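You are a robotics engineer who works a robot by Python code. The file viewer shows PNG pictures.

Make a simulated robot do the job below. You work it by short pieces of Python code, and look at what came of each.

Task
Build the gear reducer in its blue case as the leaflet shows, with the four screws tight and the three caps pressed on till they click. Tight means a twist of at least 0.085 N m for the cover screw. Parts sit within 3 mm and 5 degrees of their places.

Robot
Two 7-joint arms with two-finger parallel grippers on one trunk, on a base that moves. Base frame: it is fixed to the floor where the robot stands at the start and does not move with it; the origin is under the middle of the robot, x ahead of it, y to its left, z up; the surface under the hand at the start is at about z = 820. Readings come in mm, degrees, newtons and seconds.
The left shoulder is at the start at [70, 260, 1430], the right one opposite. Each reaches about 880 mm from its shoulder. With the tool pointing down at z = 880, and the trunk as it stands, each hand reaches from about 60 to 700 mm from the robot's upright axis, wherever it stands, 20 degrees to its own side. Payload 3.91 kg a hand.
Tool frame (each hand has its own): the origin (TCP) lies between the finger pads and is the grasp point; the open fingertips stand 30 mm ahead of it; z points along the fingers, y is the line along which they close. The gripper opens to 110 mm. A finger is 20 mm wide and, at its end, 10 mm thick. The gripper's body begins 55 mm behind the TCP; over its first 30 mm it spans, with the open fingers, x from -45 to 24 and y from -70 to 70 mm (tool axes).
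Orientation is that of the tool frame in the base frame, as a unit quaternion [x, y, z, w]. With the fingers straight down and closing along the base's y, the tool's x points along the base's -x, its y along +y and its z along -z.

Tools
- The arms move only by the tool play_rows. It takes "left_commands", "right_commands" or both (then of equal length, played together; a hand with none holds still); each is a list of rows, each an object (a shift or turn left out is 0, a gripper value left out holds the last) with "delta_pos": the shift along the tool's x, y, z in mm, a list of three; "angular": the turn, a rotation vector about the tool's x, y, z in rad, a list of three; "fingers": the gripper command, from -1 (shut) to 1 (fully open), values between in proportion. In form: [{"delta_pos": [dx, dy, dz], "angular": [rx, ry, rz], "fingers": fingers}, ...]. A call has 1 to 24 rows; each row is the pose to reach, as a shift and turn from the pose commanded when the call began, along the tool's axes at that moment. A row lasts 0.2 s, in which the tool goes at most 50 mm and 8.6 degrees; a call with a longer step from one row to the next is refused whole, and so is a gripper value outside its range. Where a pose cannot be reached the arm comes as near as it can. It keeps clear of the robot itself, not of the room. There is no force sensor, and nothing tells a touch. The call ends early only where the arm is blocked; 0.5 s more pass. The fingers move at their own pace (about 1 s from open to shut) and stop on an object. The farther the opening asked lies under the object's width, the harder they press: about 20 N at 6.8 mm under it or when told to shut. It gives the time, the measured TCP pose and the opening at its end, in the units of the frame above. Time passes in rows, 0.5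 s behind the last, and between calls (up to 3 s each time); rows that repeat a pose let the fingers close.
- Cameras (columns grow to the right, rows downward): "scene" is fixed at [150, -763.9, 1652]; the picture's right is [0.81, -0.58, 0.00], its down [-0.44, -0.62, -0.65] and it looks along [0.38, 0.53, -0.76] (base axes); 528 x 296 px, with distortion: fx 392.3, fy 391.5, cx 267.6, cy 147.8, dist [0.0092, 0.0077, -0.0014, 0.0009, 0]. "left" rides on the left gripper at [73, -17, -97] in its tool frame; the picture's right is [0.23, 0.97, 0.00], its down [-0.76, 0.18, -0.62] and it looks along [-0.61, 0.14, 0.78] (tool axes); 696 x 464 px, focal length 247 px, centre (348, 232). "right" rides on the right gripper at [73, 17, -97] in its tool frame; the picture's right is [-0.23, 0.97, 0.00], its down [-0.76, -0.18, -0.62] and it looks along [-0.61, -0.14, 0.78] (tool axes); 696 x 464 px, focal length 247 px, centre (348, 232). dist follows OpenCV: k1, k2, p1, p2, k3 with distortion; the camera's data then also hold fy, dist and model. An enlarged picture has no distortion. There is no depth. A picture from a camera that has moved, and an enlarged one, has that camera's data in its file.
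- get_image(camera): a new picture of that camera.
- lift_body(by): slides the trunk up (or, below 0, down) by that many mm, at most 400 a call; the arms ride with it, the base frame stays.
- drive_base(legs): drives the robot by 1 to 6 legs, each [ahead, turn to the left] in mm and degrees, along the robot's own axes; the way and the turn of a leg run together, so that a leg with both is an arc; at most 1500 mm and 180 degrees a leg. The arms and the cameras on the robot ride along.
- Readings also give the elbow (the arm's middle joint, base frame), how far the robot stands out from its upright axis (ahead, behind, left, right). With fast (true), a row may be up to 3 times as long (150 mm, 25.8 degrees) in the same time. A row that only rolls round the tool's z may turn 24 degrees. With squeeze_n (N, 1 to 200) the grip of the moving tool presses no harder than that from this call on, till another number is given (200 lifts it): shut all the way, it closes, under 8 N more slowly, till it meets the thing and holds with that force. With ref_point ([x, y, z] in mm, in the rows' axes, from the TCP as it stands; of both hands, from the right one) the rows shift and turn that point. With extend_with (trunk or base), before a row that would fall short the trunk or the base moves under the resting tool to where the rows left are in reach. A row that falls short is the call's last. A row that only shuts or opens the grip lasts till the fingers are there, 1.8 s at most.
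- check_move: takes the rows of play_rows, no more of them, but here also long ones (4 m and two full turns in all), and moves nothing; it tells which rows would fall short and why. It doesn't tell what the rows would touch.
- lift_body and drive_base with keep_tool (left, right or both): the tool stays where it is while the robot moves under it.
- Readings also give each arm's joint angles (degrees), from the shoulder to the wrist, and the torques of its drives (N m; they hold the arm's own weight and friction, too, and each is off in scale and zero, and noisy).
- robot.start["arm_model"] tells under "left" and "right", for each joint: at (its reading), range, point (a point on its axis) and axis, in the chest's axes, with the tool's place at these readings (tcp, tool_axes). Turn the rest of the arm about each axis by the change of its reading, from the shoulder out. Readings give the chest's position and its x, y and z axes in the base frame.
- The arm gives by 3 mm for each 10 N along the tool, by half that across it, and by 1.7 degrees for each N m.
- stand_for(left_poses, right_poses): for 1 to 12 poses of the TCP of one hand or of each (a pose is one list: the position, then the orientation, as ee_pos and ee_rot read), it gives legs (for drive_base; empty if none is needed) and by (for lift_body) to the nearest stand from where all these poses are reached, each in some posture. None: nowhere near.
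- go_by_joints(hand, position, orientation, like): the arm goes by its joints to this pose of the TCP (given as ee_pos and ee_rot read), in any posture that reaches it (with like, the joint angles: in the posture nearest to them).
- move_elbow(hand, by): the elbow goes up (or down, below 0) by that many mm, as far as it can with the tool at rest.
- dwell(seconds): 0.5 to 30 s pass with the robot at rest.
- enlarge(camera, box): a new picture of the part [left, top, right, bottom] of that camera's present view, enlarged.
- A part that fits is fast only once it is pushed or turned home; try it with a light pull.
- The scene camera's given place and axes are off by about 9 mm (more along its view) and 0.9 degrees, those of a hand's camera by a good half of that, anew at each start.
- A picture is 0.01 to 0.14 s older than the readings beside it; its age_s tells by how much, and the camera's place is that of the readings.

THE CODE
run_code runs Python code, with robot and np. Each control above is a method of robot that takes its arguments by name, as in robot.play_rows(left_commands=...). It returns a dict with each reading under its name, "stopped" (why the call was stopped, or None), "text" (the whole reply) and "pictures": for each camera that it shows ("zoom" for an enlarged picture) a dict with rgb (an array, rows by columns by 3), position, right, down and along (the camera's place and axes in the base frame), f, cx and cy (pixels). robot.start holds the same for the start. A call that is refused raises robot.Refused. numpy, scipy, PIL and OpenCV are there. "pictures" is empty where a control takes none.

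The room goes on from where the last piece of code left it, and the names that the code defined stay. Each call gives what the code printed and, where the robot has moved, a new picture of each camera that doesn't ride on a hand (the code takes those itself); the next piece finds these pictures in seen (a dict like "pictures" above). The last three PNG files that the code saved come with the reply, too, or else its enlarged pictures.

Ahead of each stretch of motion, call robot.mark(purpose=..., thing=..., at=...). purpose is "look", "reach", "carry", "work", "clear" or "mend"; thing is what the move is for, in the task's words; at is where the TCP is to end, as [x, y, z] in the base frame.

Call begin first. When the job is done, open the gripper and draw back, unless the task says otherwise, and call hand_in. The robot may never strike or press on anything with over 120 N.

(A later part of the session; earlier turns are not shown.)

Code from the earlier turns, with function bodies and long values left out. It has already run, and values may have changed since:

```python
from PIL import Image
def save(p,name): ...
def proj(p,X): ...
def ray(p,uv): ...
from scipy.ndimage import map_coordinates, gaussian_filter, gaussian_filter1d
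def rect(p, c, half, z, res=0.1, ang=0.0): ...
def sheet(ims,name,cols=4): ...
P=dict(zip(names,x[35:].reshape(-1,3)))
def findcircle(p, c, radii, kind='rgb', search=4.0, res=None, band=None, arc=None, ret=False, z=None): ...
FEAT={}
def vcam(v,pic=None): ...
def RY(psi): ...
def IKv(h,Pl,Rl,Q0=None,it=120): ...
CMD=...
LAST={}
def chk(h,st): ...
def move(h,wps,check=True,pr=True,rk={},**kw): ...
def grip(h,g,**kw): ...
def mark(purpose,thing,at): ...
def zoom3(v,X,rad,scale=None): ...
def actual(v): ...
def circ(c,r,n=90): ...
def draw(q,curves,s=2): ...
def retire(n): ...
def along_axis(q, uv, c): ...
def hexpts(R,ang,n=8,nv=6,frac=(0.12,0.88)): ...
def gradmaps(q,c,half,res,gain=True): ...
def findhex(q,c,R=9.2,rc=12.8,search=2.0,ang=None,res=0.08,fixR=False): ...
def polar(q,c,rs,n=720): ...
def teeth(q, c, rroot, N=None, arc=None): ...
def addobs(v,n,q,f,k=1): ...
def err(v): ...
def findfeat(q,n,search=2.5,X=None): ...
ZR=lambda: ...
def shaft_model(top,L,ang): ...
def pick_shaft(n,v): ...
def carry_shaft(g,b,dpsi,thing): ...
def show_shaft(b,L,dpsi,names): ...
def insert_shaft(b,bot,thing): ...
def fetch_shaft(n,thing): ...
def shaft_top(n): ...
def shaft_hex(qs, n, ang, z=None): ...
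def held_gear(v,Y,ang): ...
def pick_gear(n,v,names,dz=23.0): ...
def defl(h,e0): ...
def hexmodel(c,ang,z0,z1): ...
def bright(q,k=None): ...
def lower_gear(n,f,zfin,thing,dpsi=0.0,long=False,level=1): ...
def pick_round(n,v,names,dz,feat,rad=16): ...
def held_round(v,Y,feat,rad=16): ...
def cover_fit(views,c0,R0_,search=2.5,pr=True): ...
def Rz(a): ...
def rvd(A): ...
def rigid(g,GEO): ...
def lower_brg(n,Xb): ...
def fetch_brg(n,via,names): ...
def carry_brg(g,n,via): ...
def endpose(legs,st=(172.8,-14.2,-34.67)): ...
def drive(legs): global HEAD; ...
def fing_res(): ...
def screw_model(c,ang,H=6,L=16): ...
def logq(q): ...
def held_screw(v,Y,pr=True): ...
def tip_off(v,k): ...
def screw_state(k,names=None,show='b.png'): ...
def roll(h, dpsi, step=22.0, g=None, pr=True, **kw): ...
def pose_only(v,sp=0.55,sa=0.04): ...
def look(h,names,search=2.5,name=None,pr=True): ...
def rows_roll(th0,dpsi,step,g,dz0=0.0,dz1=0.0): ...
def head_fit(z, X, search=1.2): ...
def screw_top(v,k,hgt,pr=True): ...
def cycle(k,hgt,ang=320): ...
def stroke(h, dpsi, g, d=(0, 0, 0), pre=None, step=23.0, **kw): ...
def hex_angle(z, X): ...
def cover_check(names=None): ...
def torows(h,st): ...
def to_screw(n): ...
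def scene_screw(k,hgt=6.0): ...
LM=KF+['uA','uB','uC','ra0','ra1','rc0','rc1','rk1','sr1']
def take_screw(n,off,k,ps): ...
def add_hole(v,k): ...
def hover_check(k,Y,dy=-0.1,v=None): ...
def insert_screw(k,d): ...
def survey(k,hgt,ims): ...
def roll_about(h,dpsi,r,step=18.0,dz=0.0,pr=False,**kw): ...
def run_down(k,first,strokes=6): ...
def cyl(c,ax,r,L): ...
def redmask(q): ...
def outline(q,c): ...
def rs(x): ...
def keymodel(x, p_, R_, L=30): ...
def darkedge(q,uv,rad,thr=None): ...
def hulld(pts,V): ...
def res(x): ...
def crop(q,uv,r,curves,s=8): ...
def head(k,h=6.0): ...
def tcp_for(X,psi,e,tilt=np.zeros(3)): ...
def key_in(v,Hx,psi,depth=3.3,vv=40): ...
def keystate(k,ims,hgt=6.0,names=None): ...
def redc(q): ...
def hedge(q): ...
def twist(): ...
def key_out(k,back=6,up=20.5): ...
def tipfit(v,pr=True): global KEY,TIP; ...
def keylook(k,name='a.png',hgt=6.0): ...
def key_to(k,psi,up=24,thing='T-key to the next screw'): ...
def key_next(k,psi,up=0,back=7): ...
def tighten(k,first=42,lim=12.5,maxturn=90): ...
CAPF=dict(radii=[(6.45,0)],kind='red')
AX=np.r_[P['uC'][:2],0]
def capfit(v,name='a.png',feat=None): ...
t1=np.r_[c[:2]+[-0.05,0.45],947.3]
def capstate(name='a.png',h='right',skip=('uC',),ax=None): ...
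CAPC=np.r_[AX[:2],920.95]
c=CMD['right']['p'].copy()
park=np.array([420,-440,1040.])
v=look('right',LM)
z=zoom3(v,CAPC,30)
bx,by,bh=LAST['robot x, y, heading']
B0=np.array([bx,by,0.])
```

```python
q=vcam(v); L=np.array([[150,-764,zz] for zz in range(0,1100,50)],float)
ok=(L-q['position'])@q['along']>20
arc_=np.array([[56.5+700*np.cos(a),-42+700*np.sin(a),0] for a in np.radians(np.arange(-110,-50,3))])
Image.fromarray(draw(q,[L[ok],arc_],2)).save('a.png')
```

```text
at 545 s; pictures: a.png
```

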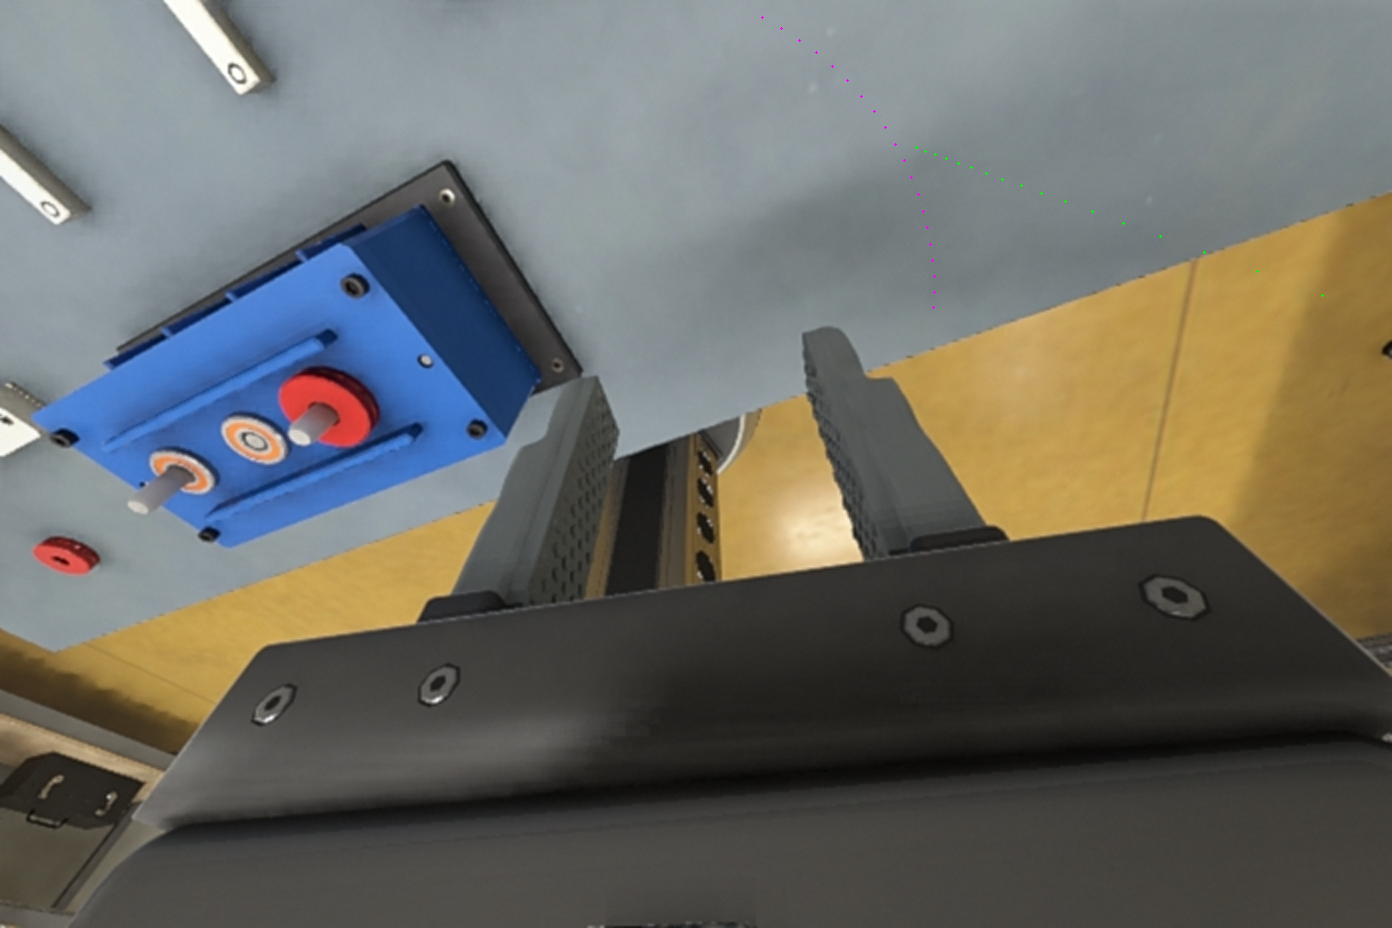

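```python
mark('reach','red cap',[497.4,218.6,853])
drive([[0,-17]])
LML=['rk1','rk2','kAm','kCm','uA','uB','ra0','ra1','rc0','rc1']
v=look('left',LML,search=5,name='c.png'); save(v['pic'],'b.png')
P['r1'][2]=832.2
z=zoom3(v,P['r1'],30); f=findcircle(z,P['r1'],[(21,0)],kind='red',search=5,ret=True); print(f['X'],f['r'],f['q'])
f2=findcircle(z,P['r1'],search=5,**CAPF); print(f2['X'],f2['r'],f2['q'])
Image.fromarray(draw(z,[circ(f2['X'],6.45,30),circ(f2['X'],21),circ(f2['X']-[0,0,11.2],21)],1)).save('a.png')
print(CMD['left'])
```

```text
None [60.5, -44.8, -17.1]
right [ 285.04 -528.02 1041.02] [283.6, -529.8, 1039.8] rot vs. expected [ 0.15 -0.28 -0.12]
left [ 490.65  241.13 1011.59] [491.5, 242.7, 1010.8] rot vs. expected [ 0.27 -0.07  0.06]
seen {'rk1': 0.01, 'rk2': 0.01, 'kAm': 0.04} act-cmd [-0.83 -0.41  0.64] [-0.02  0.   -0.06]
[496.85 218.42 832.2 ] [20.99] 0.975
[496.83 218.41 832.2 ] [6.44] 1.0
{'p': array([ 491.08,  241.92, 1011.2 ]), 'psi': np.float64(-172.30066670956802), 'tilt': array([ 0., -0.,  0.]), 'g': 42}
at 547 s; pictures: scene, c.png, b.png, a.png
```

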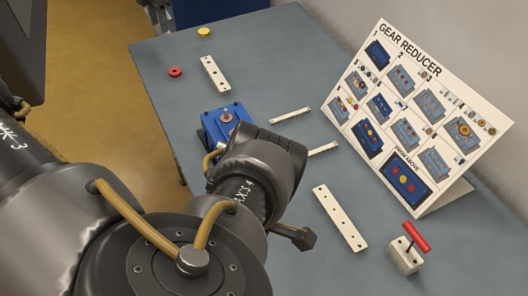

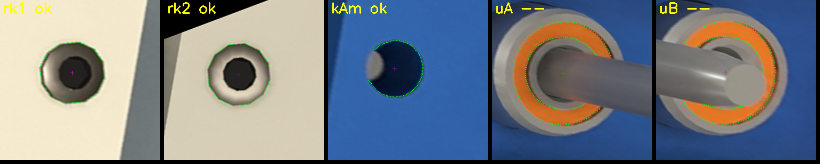

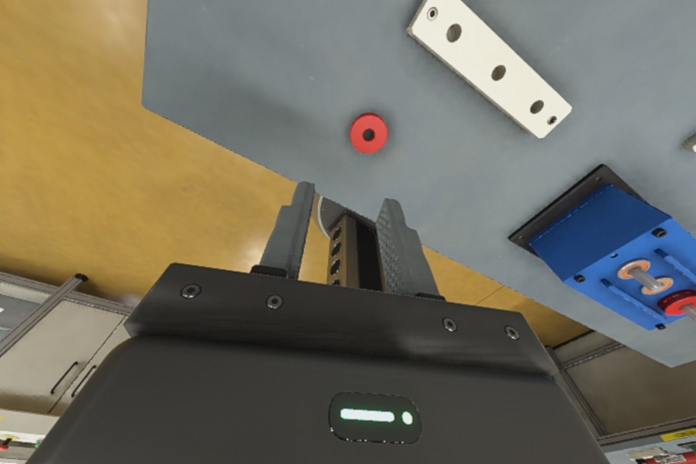

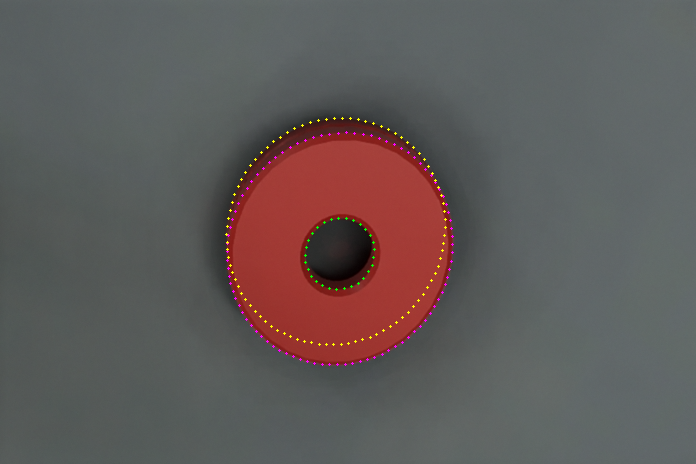

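```python
P['r1']=f2['X'].copy()
eL=np.array([-0.6,-0.4,0.8])
g=np.r_[P['r1'][:2],853.6]-eL
mark('reach','red cap',g)
move('left',[dict(p=g+[0,0,40],g=57,psi=-176,b=25),dict(p=g,v=90)],v=190)
grip('left',0)
v=look('left',LML); p_,R_=actual(v); save(v['pic'],'b.png')
z=zoom3(v,P['r1'],28); f=findcircle(z,P['r1'],search=3,ret=True,**CAPF); Yc=R_.T@(f['X']-p_); print(f['X'],f['r'],f['q'],'in tool',Yc)
AX=np.r_[P['uA'][:2],0]
z,f=capfit(v); print(f['X'],f['r'],f['q'],R_.T@(f['X']-p_))
```

```text
left t 548.5 cmd [497.43 218.81 852.8 ] -176.0 read-cmd [-1.43  0.49  1.8 ] open 57.5 q [61.6, 50.5, -121.8, 99.4, -37.8, -25.3, -26.9] tq [10.63, 6.7, 4.42, 3.78, 0.14, -0.25, -0.08] chest z 1432.3
left t 549.4 cmd [497.43 218.81 852.8 ] -176.0 read-cmd [-1.93 -0.11  3.7 ] open 40.9 q [61.7, 50.5, -121.8, 99.5, -37.9, -25.3, -26.8] tq [10.22, 6.52, 4.39, 3.02, 0.19, 0.01, -0.11] chest z 1432.3
seen {} act-cmd [-1.64 -0.2   3.42] [-0.11  0.14 -0.17]
[494.85 218.38 832.2 ] [6.53] 0.5166666666666667 in tool [-0.92  0.23 24.02]
[495.45 218.58 832.2 ] [21.64] 0.8611111111111112 [-0.31  0.07 24.02]
at 549 s; pictures: scene, b.png, a.png
```

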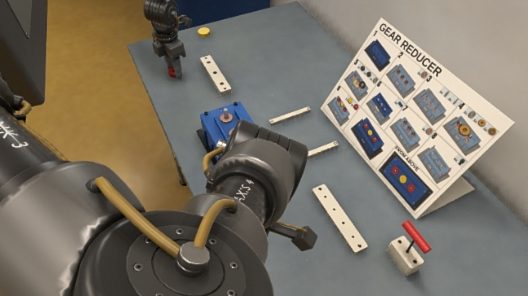

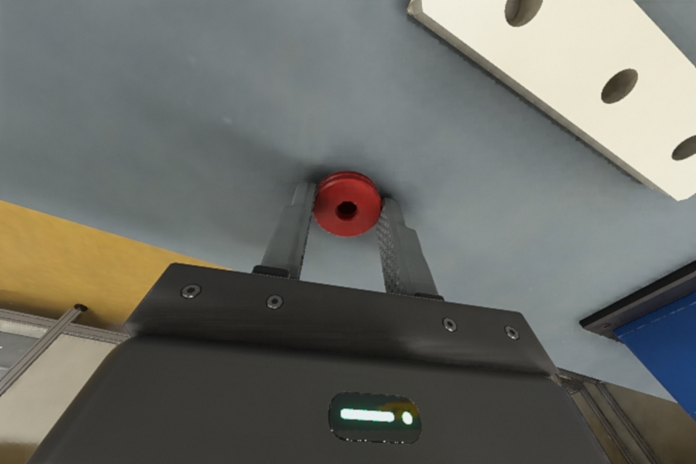

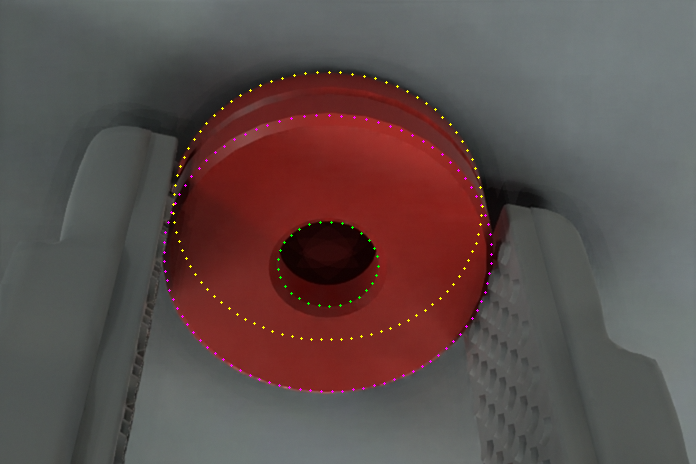

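```python
Yc=np.array([0.3,0.1,22.3]); PSL=-189.8
def capsize(v,Y,kind='rgb',r0=21.0,name='a.png'):
    p_,R_=actual(v); X=p_+R_@Y; z=zoom3(v,X,28)
    for it in range(3):
        f=findcircle(z,X,[(r0,0)],kind=kind,search=1.5 if it==0 else 0.4,band=0.5,ret=True)
        o=z['position']; X=o+(f['X']-o)*r0/f['r'][0]
    Yn=R_.T@(X-p_); print('cap in tool',Yn,'r',f['r'],'q %.2f'%f['q'],'cap-axis',X-AX)
    sheet([draw(z,[circ(X,6.45,30),circ(X,21),circ(X-[0,0,10.7],21)],1),f['im']],name,2); return Yn
tg=np.r_[(AX-RY(PSL)@Yc-eL)[:2],983]
c=CMD['left']['p'].copy()
mark('carry','red cap',np.r_[tg[:2],943])
move('left',[dict(p=c+[0,0,18],v=110,b=10),dict(p=np.r_[c[:2]+0.6*(tg-c)[:2],992],psi=-185,b=70),dict(p=tg,psi=PSL)],v=200)
v=look('left',[n for n in LML+['sr1','sr2'] if n!='uA'],name='c.png'); save(v['pic'],'b.png')
Yn=capsize(v,Yc)
p_,R_=actual(v); X=p_+R_@Yn; z=zoom3(v,X,28); f=findcircle(z,X,search=1.5,**CAPF); print('hole',R_.T@(f['X']-p_),f['r'],f['q'])
```

```text
left t 552.4 cmd [ 484.63 -124.67  983.  ] -189.8 read-cmd [-2.63 -0.43  3.1 ] open 40.9 q [78.0, 4.7, -111.8, 95.1, -68.3, -14.2, 7.6] tq [15.54, -0.47, 7.01, 2.0, 0.1, -0.27, -0.07] chest z 1432.3
seen {'kAm': 0.06, 'kCm': 0.03, 'uB': 0.04, 'rc0': 0.08, 'sr1': 0.04} act-cmd [-2.14  0.03  3.31] [-0.3  -0.19  0.12]
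cap in tool [-0.21  0.09 22.99] r [21.] q 0.82 cap-axis [ -1.95   0.52 963.32]
hole [-0.3   0.1  22.99] [6.48] 0.8333333333333334
at 552 s; pictures: scene, c.png, b.png, a.png
```

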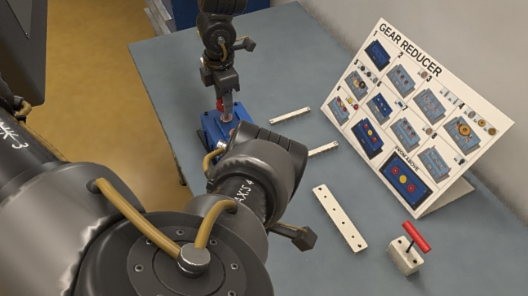

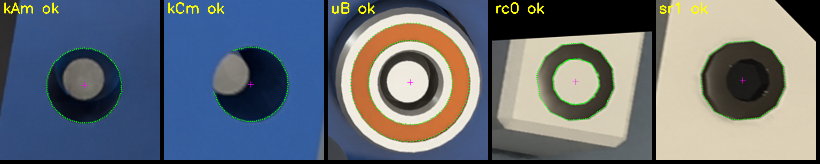

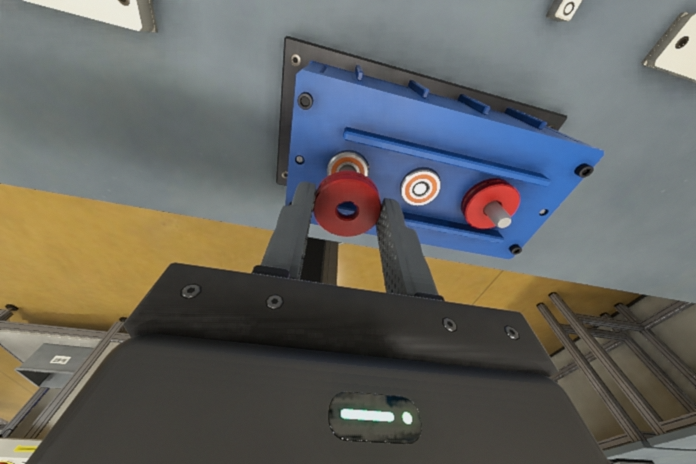

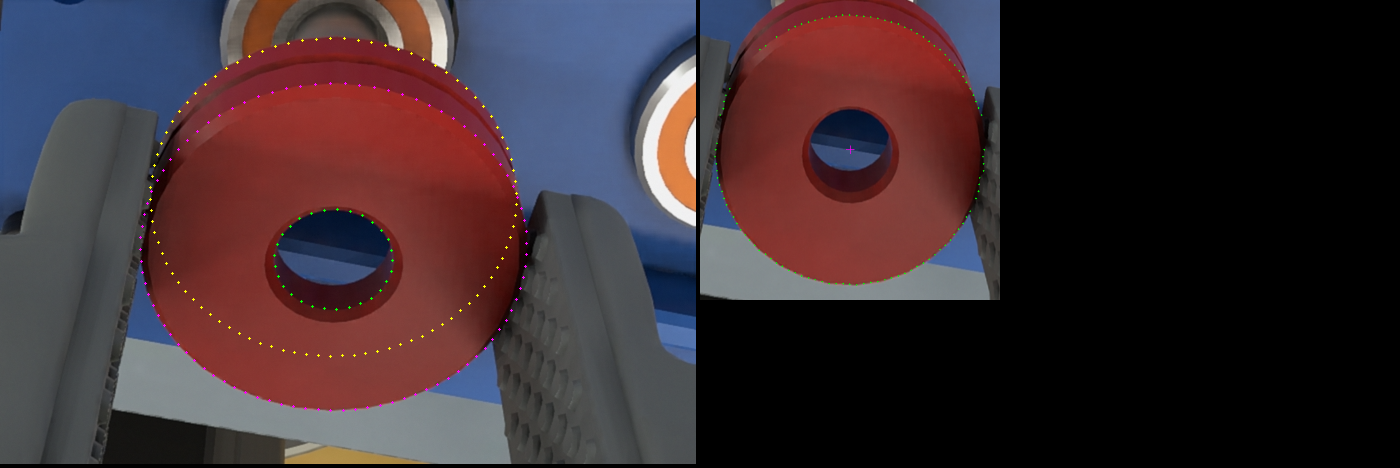

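```python
Yc=Yn+[-0.04,0,0]; eA=err(v); p_,R_=actual(v); off=(p_+R_@Yc-AX)[:2]
c=CMD['left']['p'].copy(); t1=np.r_[c[:2]-off,946.6]
move('left',[dict(p=np.r_[t1[:2],976],b=2),dict(p=t1)],v=45)
LMA=['kAm','kCm','uB','rc0','sr1','ra0','rk1']
def capstate(h,names,name='a.png'):
    v=look(h,names,pr=False); p_,R_=actual(v); z,f=capfit(v,name); X=p_+R_@Yc
    zz,m=along_axis(z,f['uv'],AX) if f is not None else (np.nan,0)
    print('cmd z %.2f'%CMD[h]['p'][2],'act-cmd',err(v),rvd(R_@v['cR'].T),'| off',(X-AX)[:2],'cap edge by hand %.2f'%(X[2]-909.45),'by picture %.2f'%(zz-909.45),m,'r',f['r'],'q %.2f'%f['q'],'open',LAST[h+'_opening'],list(v['obs']))
    return v
v=capstate('left',LMA); save(v['pic'],'b.png')
```

```text
left t 554.2 cmd [ 486.61 -125.2   946.6 ] -189.8 read-cmd [-1.21 -0.1   2.9 ] open 40.9 q [74.2, 3.9, -113.8, 89.3, -64.9, -15.8, 2.8] tq [15.79, -1.98, 6.4, 2.32, 0.13, -0.35, -0.04] chest z 1432.3
cmd z 946.60 act-cmd [-1.11 -0.42  3.14] [-0.31 -0.2   0.13] | off [ 1.03 -0.46] cap edge by hand 17.30 by picture 15.70 [ 0.03 -0.5 ] r [21.1] q 1.00 open 40.9 ['kAm', 'kCm', 'uB', 'rc0']
at 554 s; pictures: scene, a.png, b.png
```

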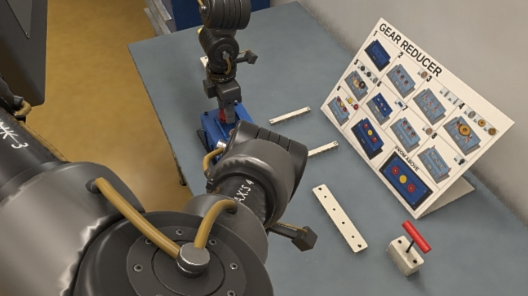

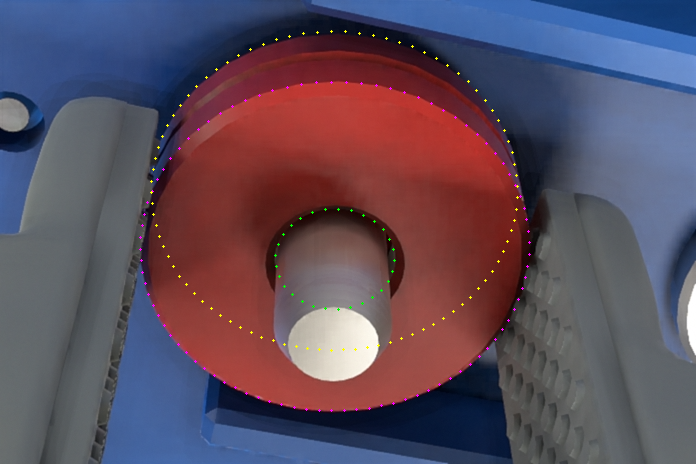

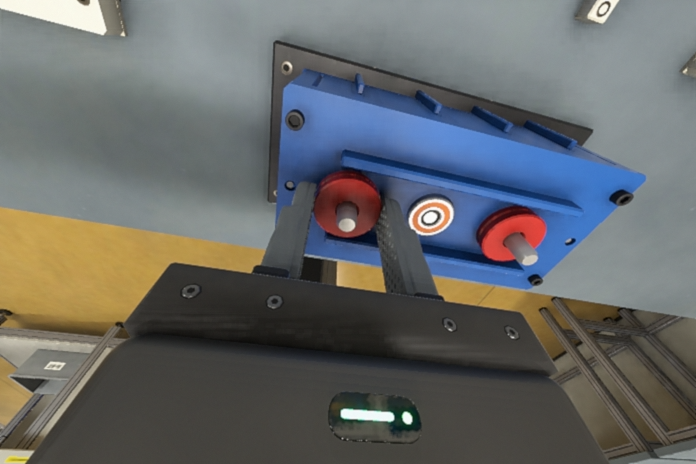

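```python
t1[:2]+=[-0.65,0.4]
mark('work','red cap: press home',np.r_[t1[:2],941])
move('left',[dict(p=np.r_[t1[:2],944.5],b=0.5),dict(p=np.r_[t1[:2],932.0])],v=18)
v=capstate('left',LMA); save(v['pic'],'b.png')
```

```text
left t 555.8 cmd [ 485.96 -124.8   932.  ] -189.8 read-cmd [-1.36 -1.3   7.7 ] open 41.3 q [73.2, 3.7, -114.2, 87.5, -64.0, -15.6, 1.3] tq [12.13, -0.98, 3.67, 0.22, 0.13, -0.41, -0.06] chest z 1432.1
cmd z 932.00 act-cmd [-1.52 -0.92  8.65] [-0.32  0.12  0.05] | off [-0.15 -0.56] cap edge by hand 8.21 by picture 12.14 [ 0.03 -0.46] r [21.47] q 0.73 open 41.3 ['kAm', 'kCm', 'uB', 'rc0']
at 556 s; pictures: scene, a.png, b.png
```

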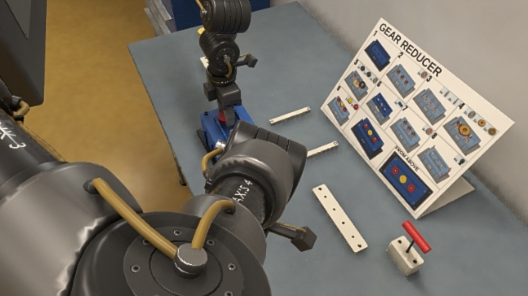

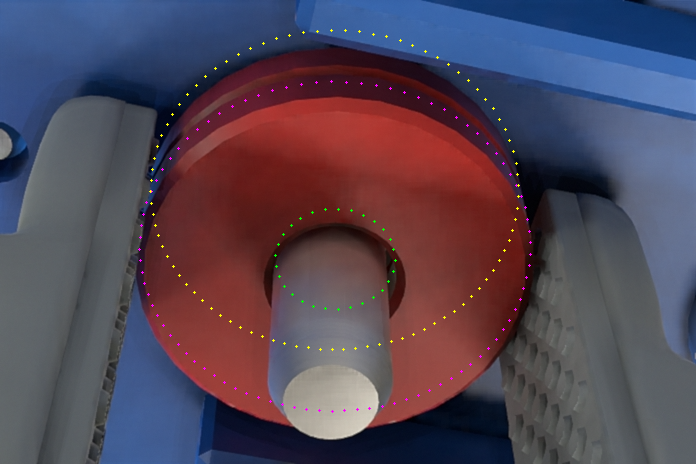

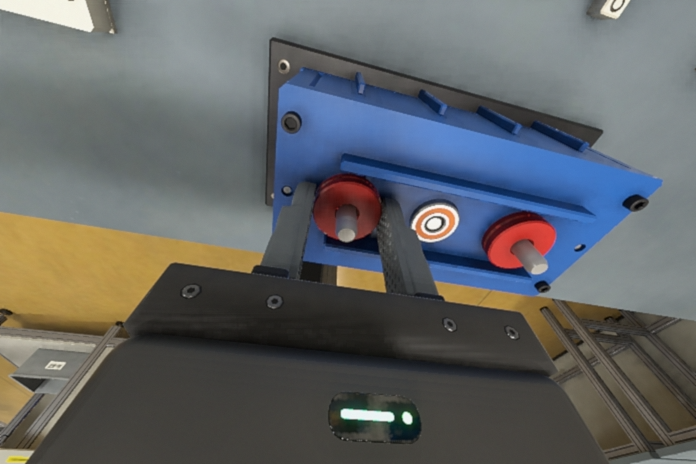

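```python
def capray(v,ax,h0=11.8,kind='rgb',skip=35,close=None):
    # fixed-radius fit of the top edge; returns a ray to its centre
    X=np.r_[ax[:2],909.45+h0]; z=zoom3(v,X,27); zl=logq(z); res=0.06
    im=rect(zl,X,26,X[2],res).astype(float); c0=26/res
    gx=gaussian_filter(im,(2,2,0),order=(0,1,0)); gy=gaussian_filter(im,(2,2,0),order=(1,0,0))
    th=np.radians(np.arange(0,360,2.))
    if close is not None: th=th[np.abs(np.cos(th-np.radians(close)))<np.cos(np.radians(skip))]
    n=np.c_[np.cos(th),np.sin(th)]
    def sc(dx,dy,r):
        px=c0-(dy+r*n[:,1])/res; py=c0-(dx+r*n[:,0])/res
        vv=np.stack([map_coordinates(gx[...,k],[py,px],order=1)*n[:,1]+map_coordinates(gy[...,k],[py,px],order=1)*n[:,0] for k in range(3)],-1)
        return np.sqrt(np.linalg.norm(vv,axis=1)).mean()
    gs=np.arange(-1.6,1.61,0.1); S=np.array([[sc(a,b,20.95) for b in gs] for a in gs]); i,j=np.unravel_index(S.argmax(),S.shape)
    from scipy.optimize import minimize
    so=minimize(lambda x:-sc(*x),[gs[i],gs[j],20.95],method='Nelder-Mead',options=dict(initial_simplex=np.array([gs[i],gs[j],20.95])+np.vstack([np.zeros(3),0.08*np.eye(3)])))
    Xc=X+[so.x[0],so.x[1],0]; uv=proj(z,Xc); zz,m=along_axis(z,uv,ax)
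    print('  centre on plane',so.x[:2],'r %.2f'%so.x[2],'-> edge height on the axis %.2f'%(zz-909.45),'miss',m)
    return (z['position'],ray(z,uv)),draw(zl,[circ(Xc,so.x[2]),circ(np.r_[ax[:2],909.45],21)],1)
rA1,imA=capray(v,P['uA'],close=80.2); rC1,imC=capray(v,P['uC'])
sheet([imA,imC],'a.png',2)
```

```text
centre on plane [-0.06 -0.49] r 21.04 -> edge height on the axis 11.93 miss [ 0.03 -0.48]
  centre on plane [-0.11 -0.87] r 21.09 -> edge height on the axis 12.37 miss [ 0.37 -0.31]
at 556 s; pictures: a.png
```

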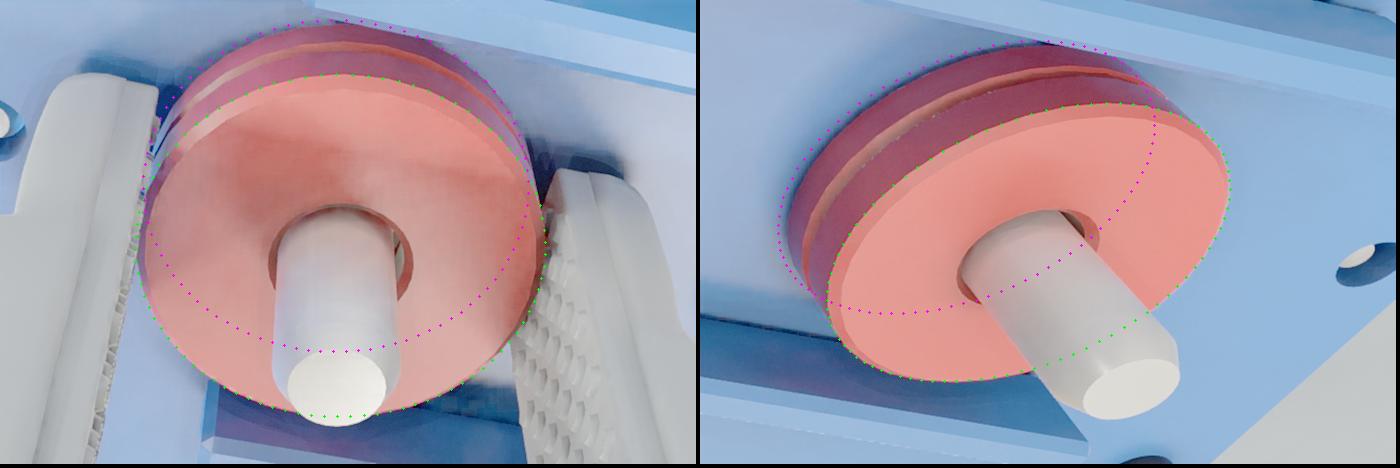

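```python
mark('work','red cap: light pull to check the click',np.r_[t1[:2],943])
move('left',[dict(p=np.r_[t1[:2],940.2])],v=25)
v=capstate('left',LMA); rA2,imA=capray(v,P['uA'],close=80.2); sheet([imA],'a.png')
```

```text
left t 556.7 cmd [ 485.96 -124.8   940.2 ] -189.8 read-cmd [-1.36 -1.3  -0.5 ] open 41.0 q [73.2, 3.8, -114.1, 88.0, -64.2, -15.8, 1.6] tq [17.84, 0.04, 7.4, 2.4, -0.77, -0.44, -0.07] chest z 1432.0
cmd z 940.20 act-cmd [-1.47 -0.87  0.42] [-0.29  0.17  0.06] | off [-0.12 -0.5 ] cap edge by hand 8.18 by picture 12.13 [ 0.02 -0.43] r [21.51] q 0.76 open 41.0 ['kAm', 'kCm', 'uB']
  centre on plane [-0.08 -0.47] r 21.05 -> edge height on the axis 11.95 miss [ 0.03 -0.47]
at 557 s; pictures: scene, a.png
```

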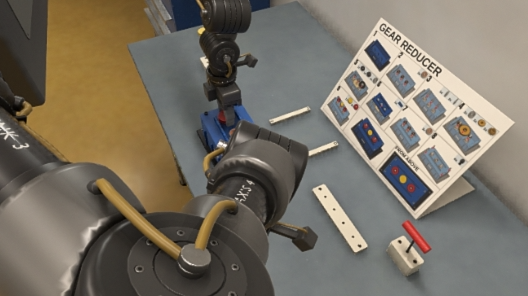

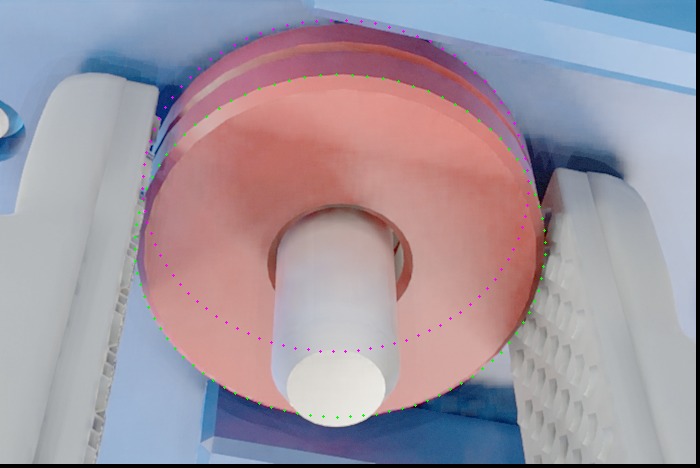

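```python
FEAT['uA']=None; CAPA=np.r_[P['kbA'][:2],921.45]
c=CMD['left']['p'].copy(); eL=np.array([-1.3,-0.3,3.1])
tg=np.r_[P['yel'][:2],884]-eL
mark('clear','red cap',c+[0,0,50])
grip('left',54,pr=False)
mark('reach','yellow cap',tg)
move('left',[dict(p=c+[0,0,50],v=130,b=10),dict(p=np.r_[c[:2]+0.6*(tg-c)[:2],c[2]+50],psi=-178,g=58,b=120),dict(p=tg,psi=-170)],v=215)
v=look('left',['rk1','rk2','kAm','ra0','ra1']); save(v['pic'],'b.png')
X=np.r_[P['yel'][:2],832.4]; z=zoom3(v,X,30); f=findcircle(z,X,[(21,0)],kind='rgb',search=5,ret=True); print(f['X'],f['r'],f['q'])
Image.fromarray(draw(z,[circ(f['X'],21),circ(f['X']-[0,0,10.7],21)],1)).save('a.png')
```

```text
left t 561.4 cmd [687.12 358.92 880.9 ] -170.0 read-cmd [-0.92 -0.02  2.3 ] open 58.1 q [67.2, 48.8, -121.1, 54.2, -40.8, 12.5, -47.2] tq [14.02, 7.82, 4.2, -2.71, -0.09, -0.27, -0.07] chest z 1431.8
seen {'ra0': 0.0} act-cmd [-1.35 -0.39  2.66] [-0.22  0.06  0.01]
[685.06 357.67 832.4 ] [20.98] 0.9416666666666667
at 561 s; pictures: scene, b.png, a.png
```

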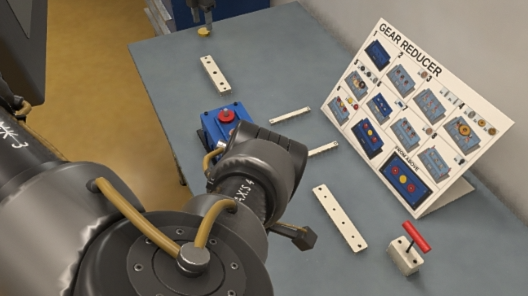

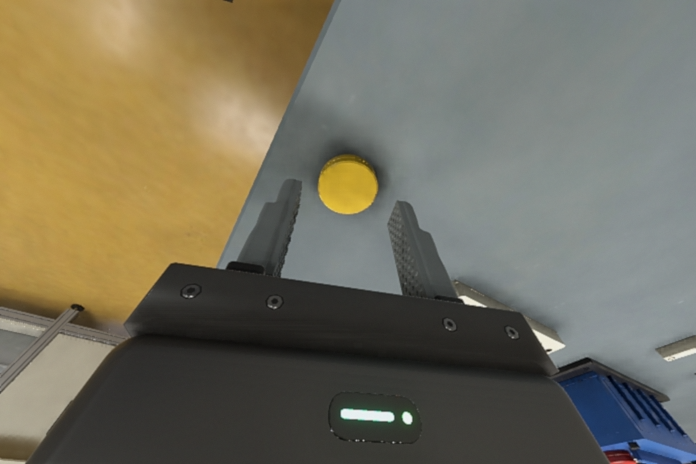

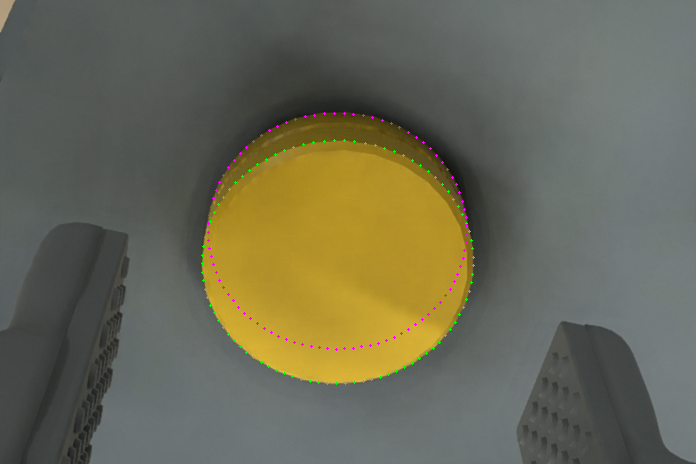

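```python
P['yel']=f['X'].copy()
g=np.r_[P['yel'][:2],853.8]-err(v)
move('left',[dict(p=g,g=54)],v=70)
grip('left',0)
assert 39<LAST['left_opening']<43
AX=np.r_[P['kbB'][:2],0]*0.5+np.r_[P['uB'][:2],0]*0.5
Yc=np.array([0,0,21.4]); eL=np.array([-1.5,-0.3,3.15])
tg=np.r_[(AX-RY(PSL)@Yc-eL)[:2],957]
c=CMD['left']['p'].copy()
mark('carry','yellow cap',np.r_[tg[:2],941])
move('left',[dict(p=c+[0,0,18],v=110,b=10),dict(p=np.r_[c[:2]+0.55*(tg-c)[:2],996],psi=-183,b=110),dict(p=np.r_[tg[:2],996],psi=PSL,b=22),dict(p=tg,v=80)],v=210)
LMB=['kAm','kCm','rc0','sr1','ra0','rk1','sr2']
v=look('left',LMB,name='c.png'); save(v['pic'],'b.png')
Yn=capsize(v,Yc)
```

```text
left t 562.8 cmd [686.41 358.07 851.14] -170.0 read-cmd [ 1.19 -1.87  2.16] open 53.7 q [62.4, 44.6, -121.1, 46.1, -38.0, 15.8, -47.7] tq [13.69, 8.64, 3.4, -4.1, 0.17, -0.14, -0.08] chest z 1431.8
left t 563.8 cmd [686.41 358.07 851.14] -170.0 read-cmd [ 1.59 -1.77  1.96] open 41.1 q [62.4, 44.5, -121.1, 45.9, -38.0, 15.9, -47.7] tq [13.92, 9.07, 3.22, -3.19, 0.05, -0.24, -0.03] chest z 1431.8
left t 568.3 cmd [ 475.54 -184.34  957.  ] -189.8 read-cmd [-0.94 -0.06  2.8 ] open 41.1 q [74.4, -4.9, -111.8, 80.3, -67.6, -12.0, 3.4] tq [15.85, -1.81, 6.71, 1.86, 0.02, -0.22, 0.03] chest z 1432.6
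seen {'kAm': 0.02, 'kCm': 0.03, 'sr1': 0.01} act-cmd [-1.61 -0.31  3.19] [ 0.03 -0.01  0.19]
cap in tool [-1.18  0.03 20.77] r [21.01] q 0.78 cap-axis [ -1.25   0.27 939.41]
at 568 s; pictures: scene, c.png, b.png, a.png
```

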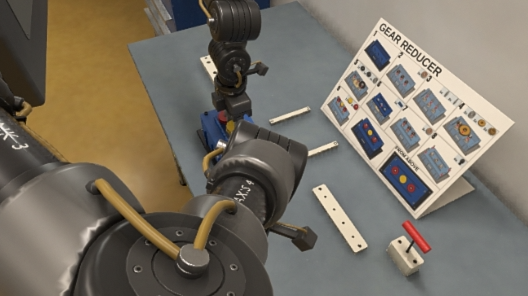

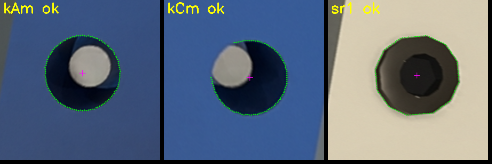

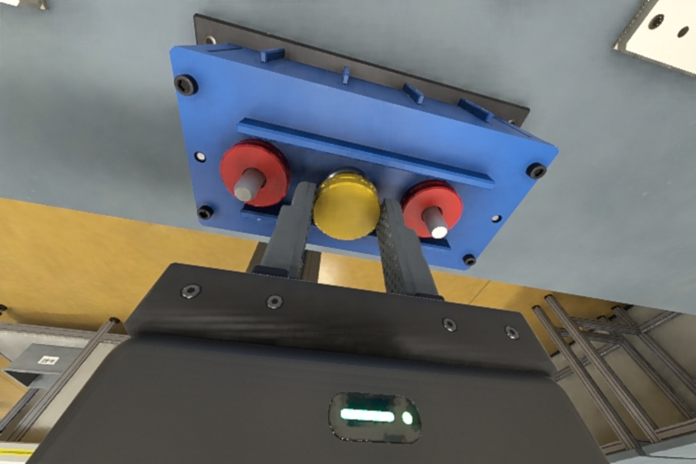

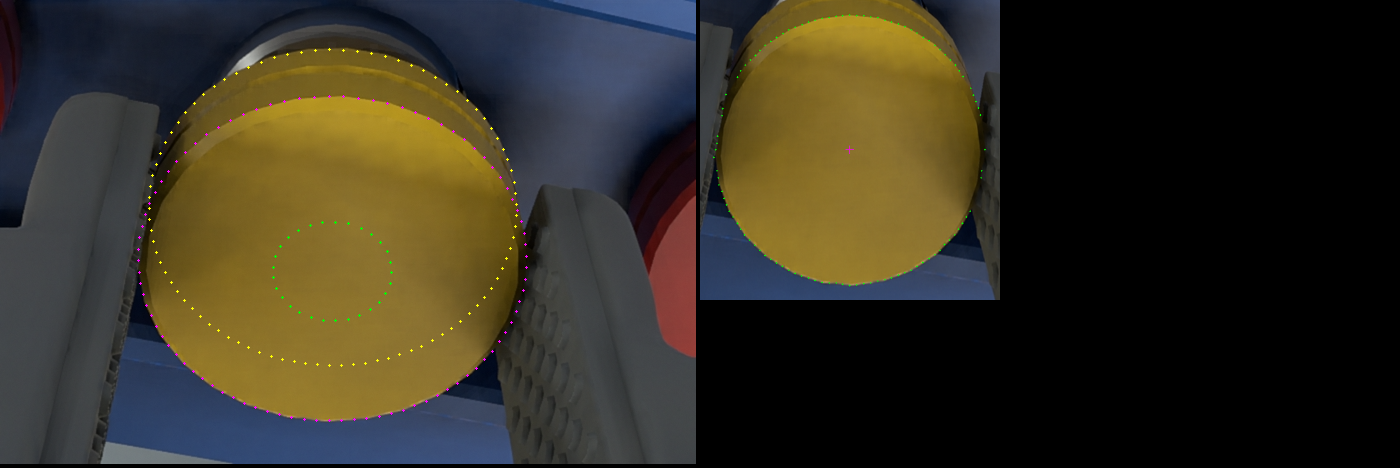

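```python
Yc=Yn.copy()
c=CMD['left']['p'].copy(); t1=np.r_[c[:2]+[0.95,-0.15],945.3]
move('left',[dict(p=t1)],v=35)
v=capstate('left',LMB); save(v['pic'],'b.png')
```

```text
left t 569.4 cmd [ 476.49 -184.49  945.3 ] -189.8 read-cmd [-1.09  1.59  2.1 ] open 41.1 q [73.3, -5.1, -112.6, 78.4, -66.5, -12.3, 1.9] tq [15.3, -2.11, 6.54, 1.34, 0.09, -0.29, -0.09] chest z 1432.6
cmd z 945.30 act-cmd [-1.42  0.5   3.23] [ 0.08 -0.01  0.2 ] | off [-0.1   0.95] cap edge by hand 18.31 by picture 18.28 [-0.05  1.02] r [21.09] q 1.00 open 41.1 ['kAm', 'kCm', 'sr1']
at 569 s; pictures: scene, a.png, b.png
```

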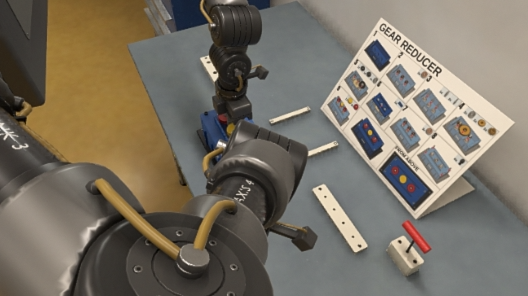

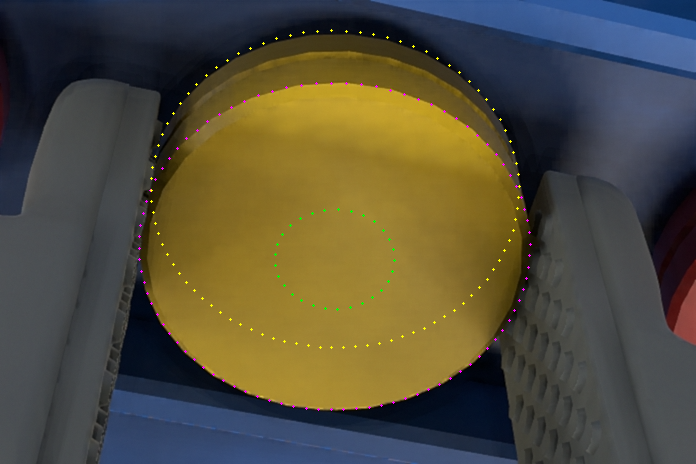

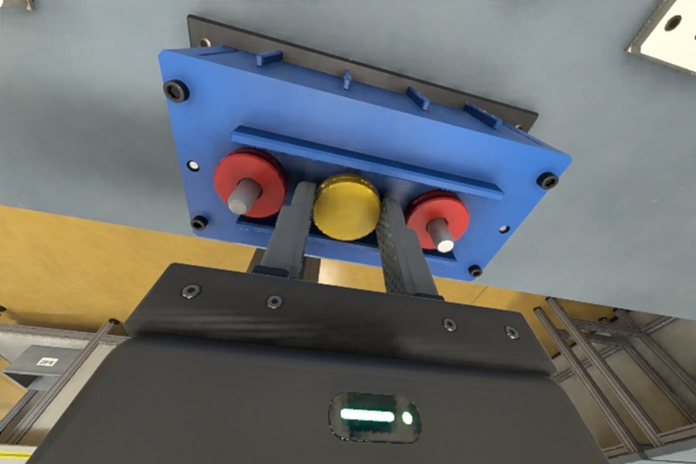

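```python
t1[:2]+=[0.1,-0.8]
mark('work','yellow cap: press home',np.r_[t1[:2],939])
move('left',[dict(p=np.r_[t1[:2],944.3],b=0.4,v=6),dict(p=np.r_[t1[:2],930.5])],v=18)
v=capstate('left',LMB); save(v['pic'],'b.png')
rB1,imB=capray(v,P['kbB'],close=80.2); rA3,imA=capray(v,P['kbA']); rC3,imC=capray(v,P['kbC']); sheet([imB,imA,imC],'a.png',2)
```

```text
left t 571.2 cmd [ 476.59 -185.29  930.5 ] -189.8 read-cmd [-0.39  0.19  8.9 ] open 41.6 q [72.3, -5.5, -113.2, 76.5, -65.3, -12.3, 0.2] tq [12.46, -3.4, 4.88, 0.1, 0.59, -0.56, -0.1] chest z 1431.7
cmd z 930.50 act-cmd [-1.21  0.06  8.83] [-0.19  0.1   0.08] | off [ 0.16 -0.38] cap edge by hand 9.11 by picture 13.17 [ 0.01 -0.24] r [21.27] q 0.97 open 41.6 ['kAm', 'kCm', 'sr1']
  centre on plane [-1.17 -0.16] r 20.83 -> edge height on the axis 13.48 miss [ 0.01 -0.1 ]
  centre on plane [-0.14  0.23] r 21.01 -> edge height on the axis 12.13 miss [0.06 0.08]
  centre on plane [-0.28  0.02] r 21.08 -> edge height on the axis 12.04 miss [-0.1   0.15]
at 571 s; pictures: scene, b.png, a.png
```

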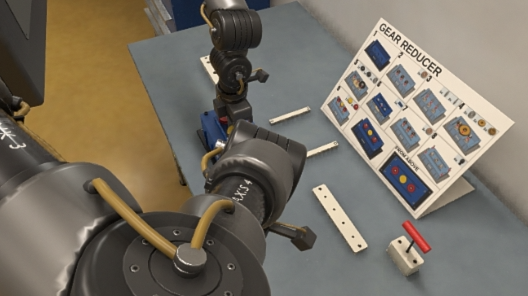

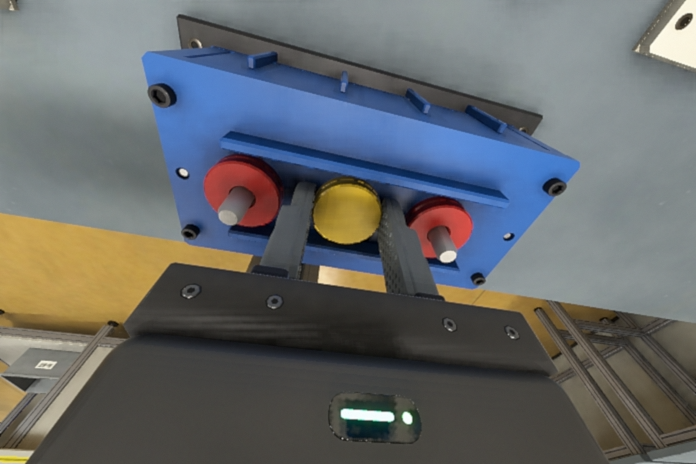

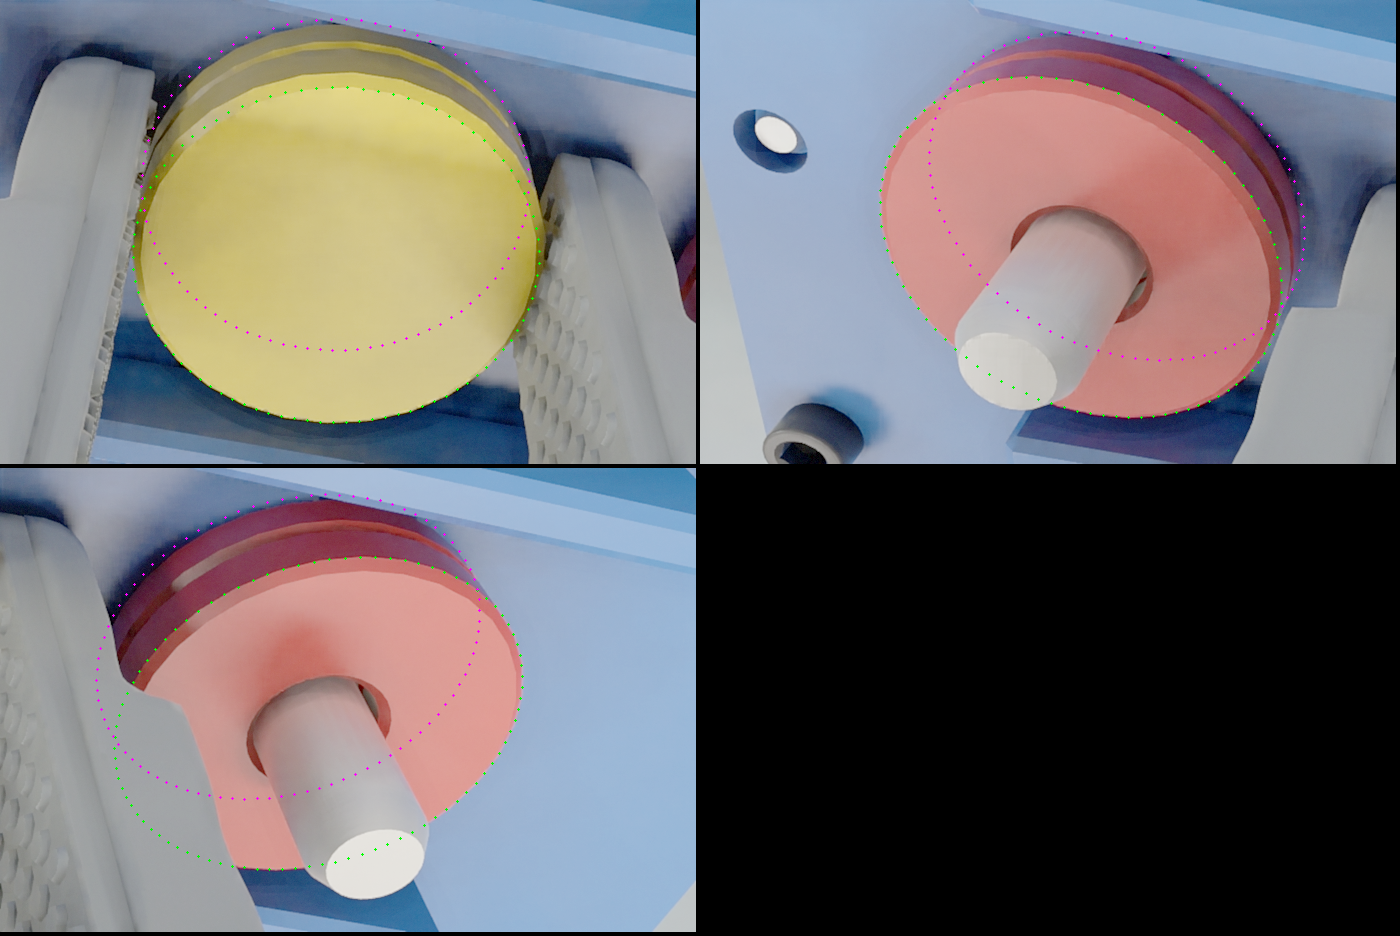

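```python
def edgeprof(v,ax,az,h0=12.1,span=(18.5,28.5),w=25):
    X=np.r_[ax[:2],909.45+h0]; z=zoom3(v,X,27); rs=np.arange(*span,0.05); th=np.radians(az+np.linspace(-w,w,41))
    pts=X+np.stack([rs[:,None]*np.cos(th),rs[:,None]*np.sin(th),np.zeros((len(rs),len(th)))],-1); uv=proj(z,pts)
    im=np.stack([map_coordinates(logq(z)['rgb'][...,k].astype(float),[uv[...,1],uv[...,0]],order=1) for k in range(3)],-1).mean(1)
    g=np.linalg.norm(np.gradient(gaussian_filter(im,(1,0)),axis=0),axis=1)
    from scipy.signal import find_peaks
    pk,_=find_peaks(g,height=0.2*g.max()); return [(round(rs[i],2),round(g[i],1)) for i in pk]
q=vcam(v)
for nm in ('kbB','kbA','kbC'):
    d=q['position']-P[nm]; az=np.degrees(np.arctan2(d[1],d[0]))
    print(nm,'tan near/far',(np.hypot(*d[:2])-21)/(d[2]-12),(np.hypot(*d[:2])+21)/(d[2]-12),'near',edgeprof(v,P[nm],az),'far',edgeprof(v,P[nm],az+180,span=(19,23)))
```

```text
kbB tan near/far 0.5180951450457687 0.8613943648620618 near [(np.float64(19.9), np.float64(3.7)), (np.float64(21.4), np.float64(11.0)), (np.float64(23.75), np.float64(5.2)), (np.float64(24.5), np.float64(6.6)), (np.float64(25.85), np.float64(6.0)), (np.float64(26.5), np.float64(4.3))] far [(np.float64(21.7), np.float64(38.2))]
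kbA tan near/far 0.5822221525632985 0.9255234361492626 near [(np.float64(19.35), np.float64(6.2)), (np.float64(20.95), np.float64(15.8)), (np.float64(23.65), np.float64(6.7)), (np.float64(24.15), np.float64(4.2)), (np.float64(24.7), np.float64(3.8)), (np.float64(26.95), np.float64(6.3))] far [(np.float64(21.0), np.float64(6.6))]
kbC tan near/far 0.7579592790932613 1.1012628770904416 near [(np.float64(19.35), np.float64(10.4)), (np.float64(21.1), np.float64(19.3)), (np.float64(26.05), np.float64(5.9))] far [(np.float64(19.55), np.float64(0.7)), (np.float64(20.8), np.float64(1.2)), (np.float64(21.1), np.float64(2.9))]
at 571 s; pictures: 2096_zoom.png, 2097_zoom.png, 2098_zoom.png
```

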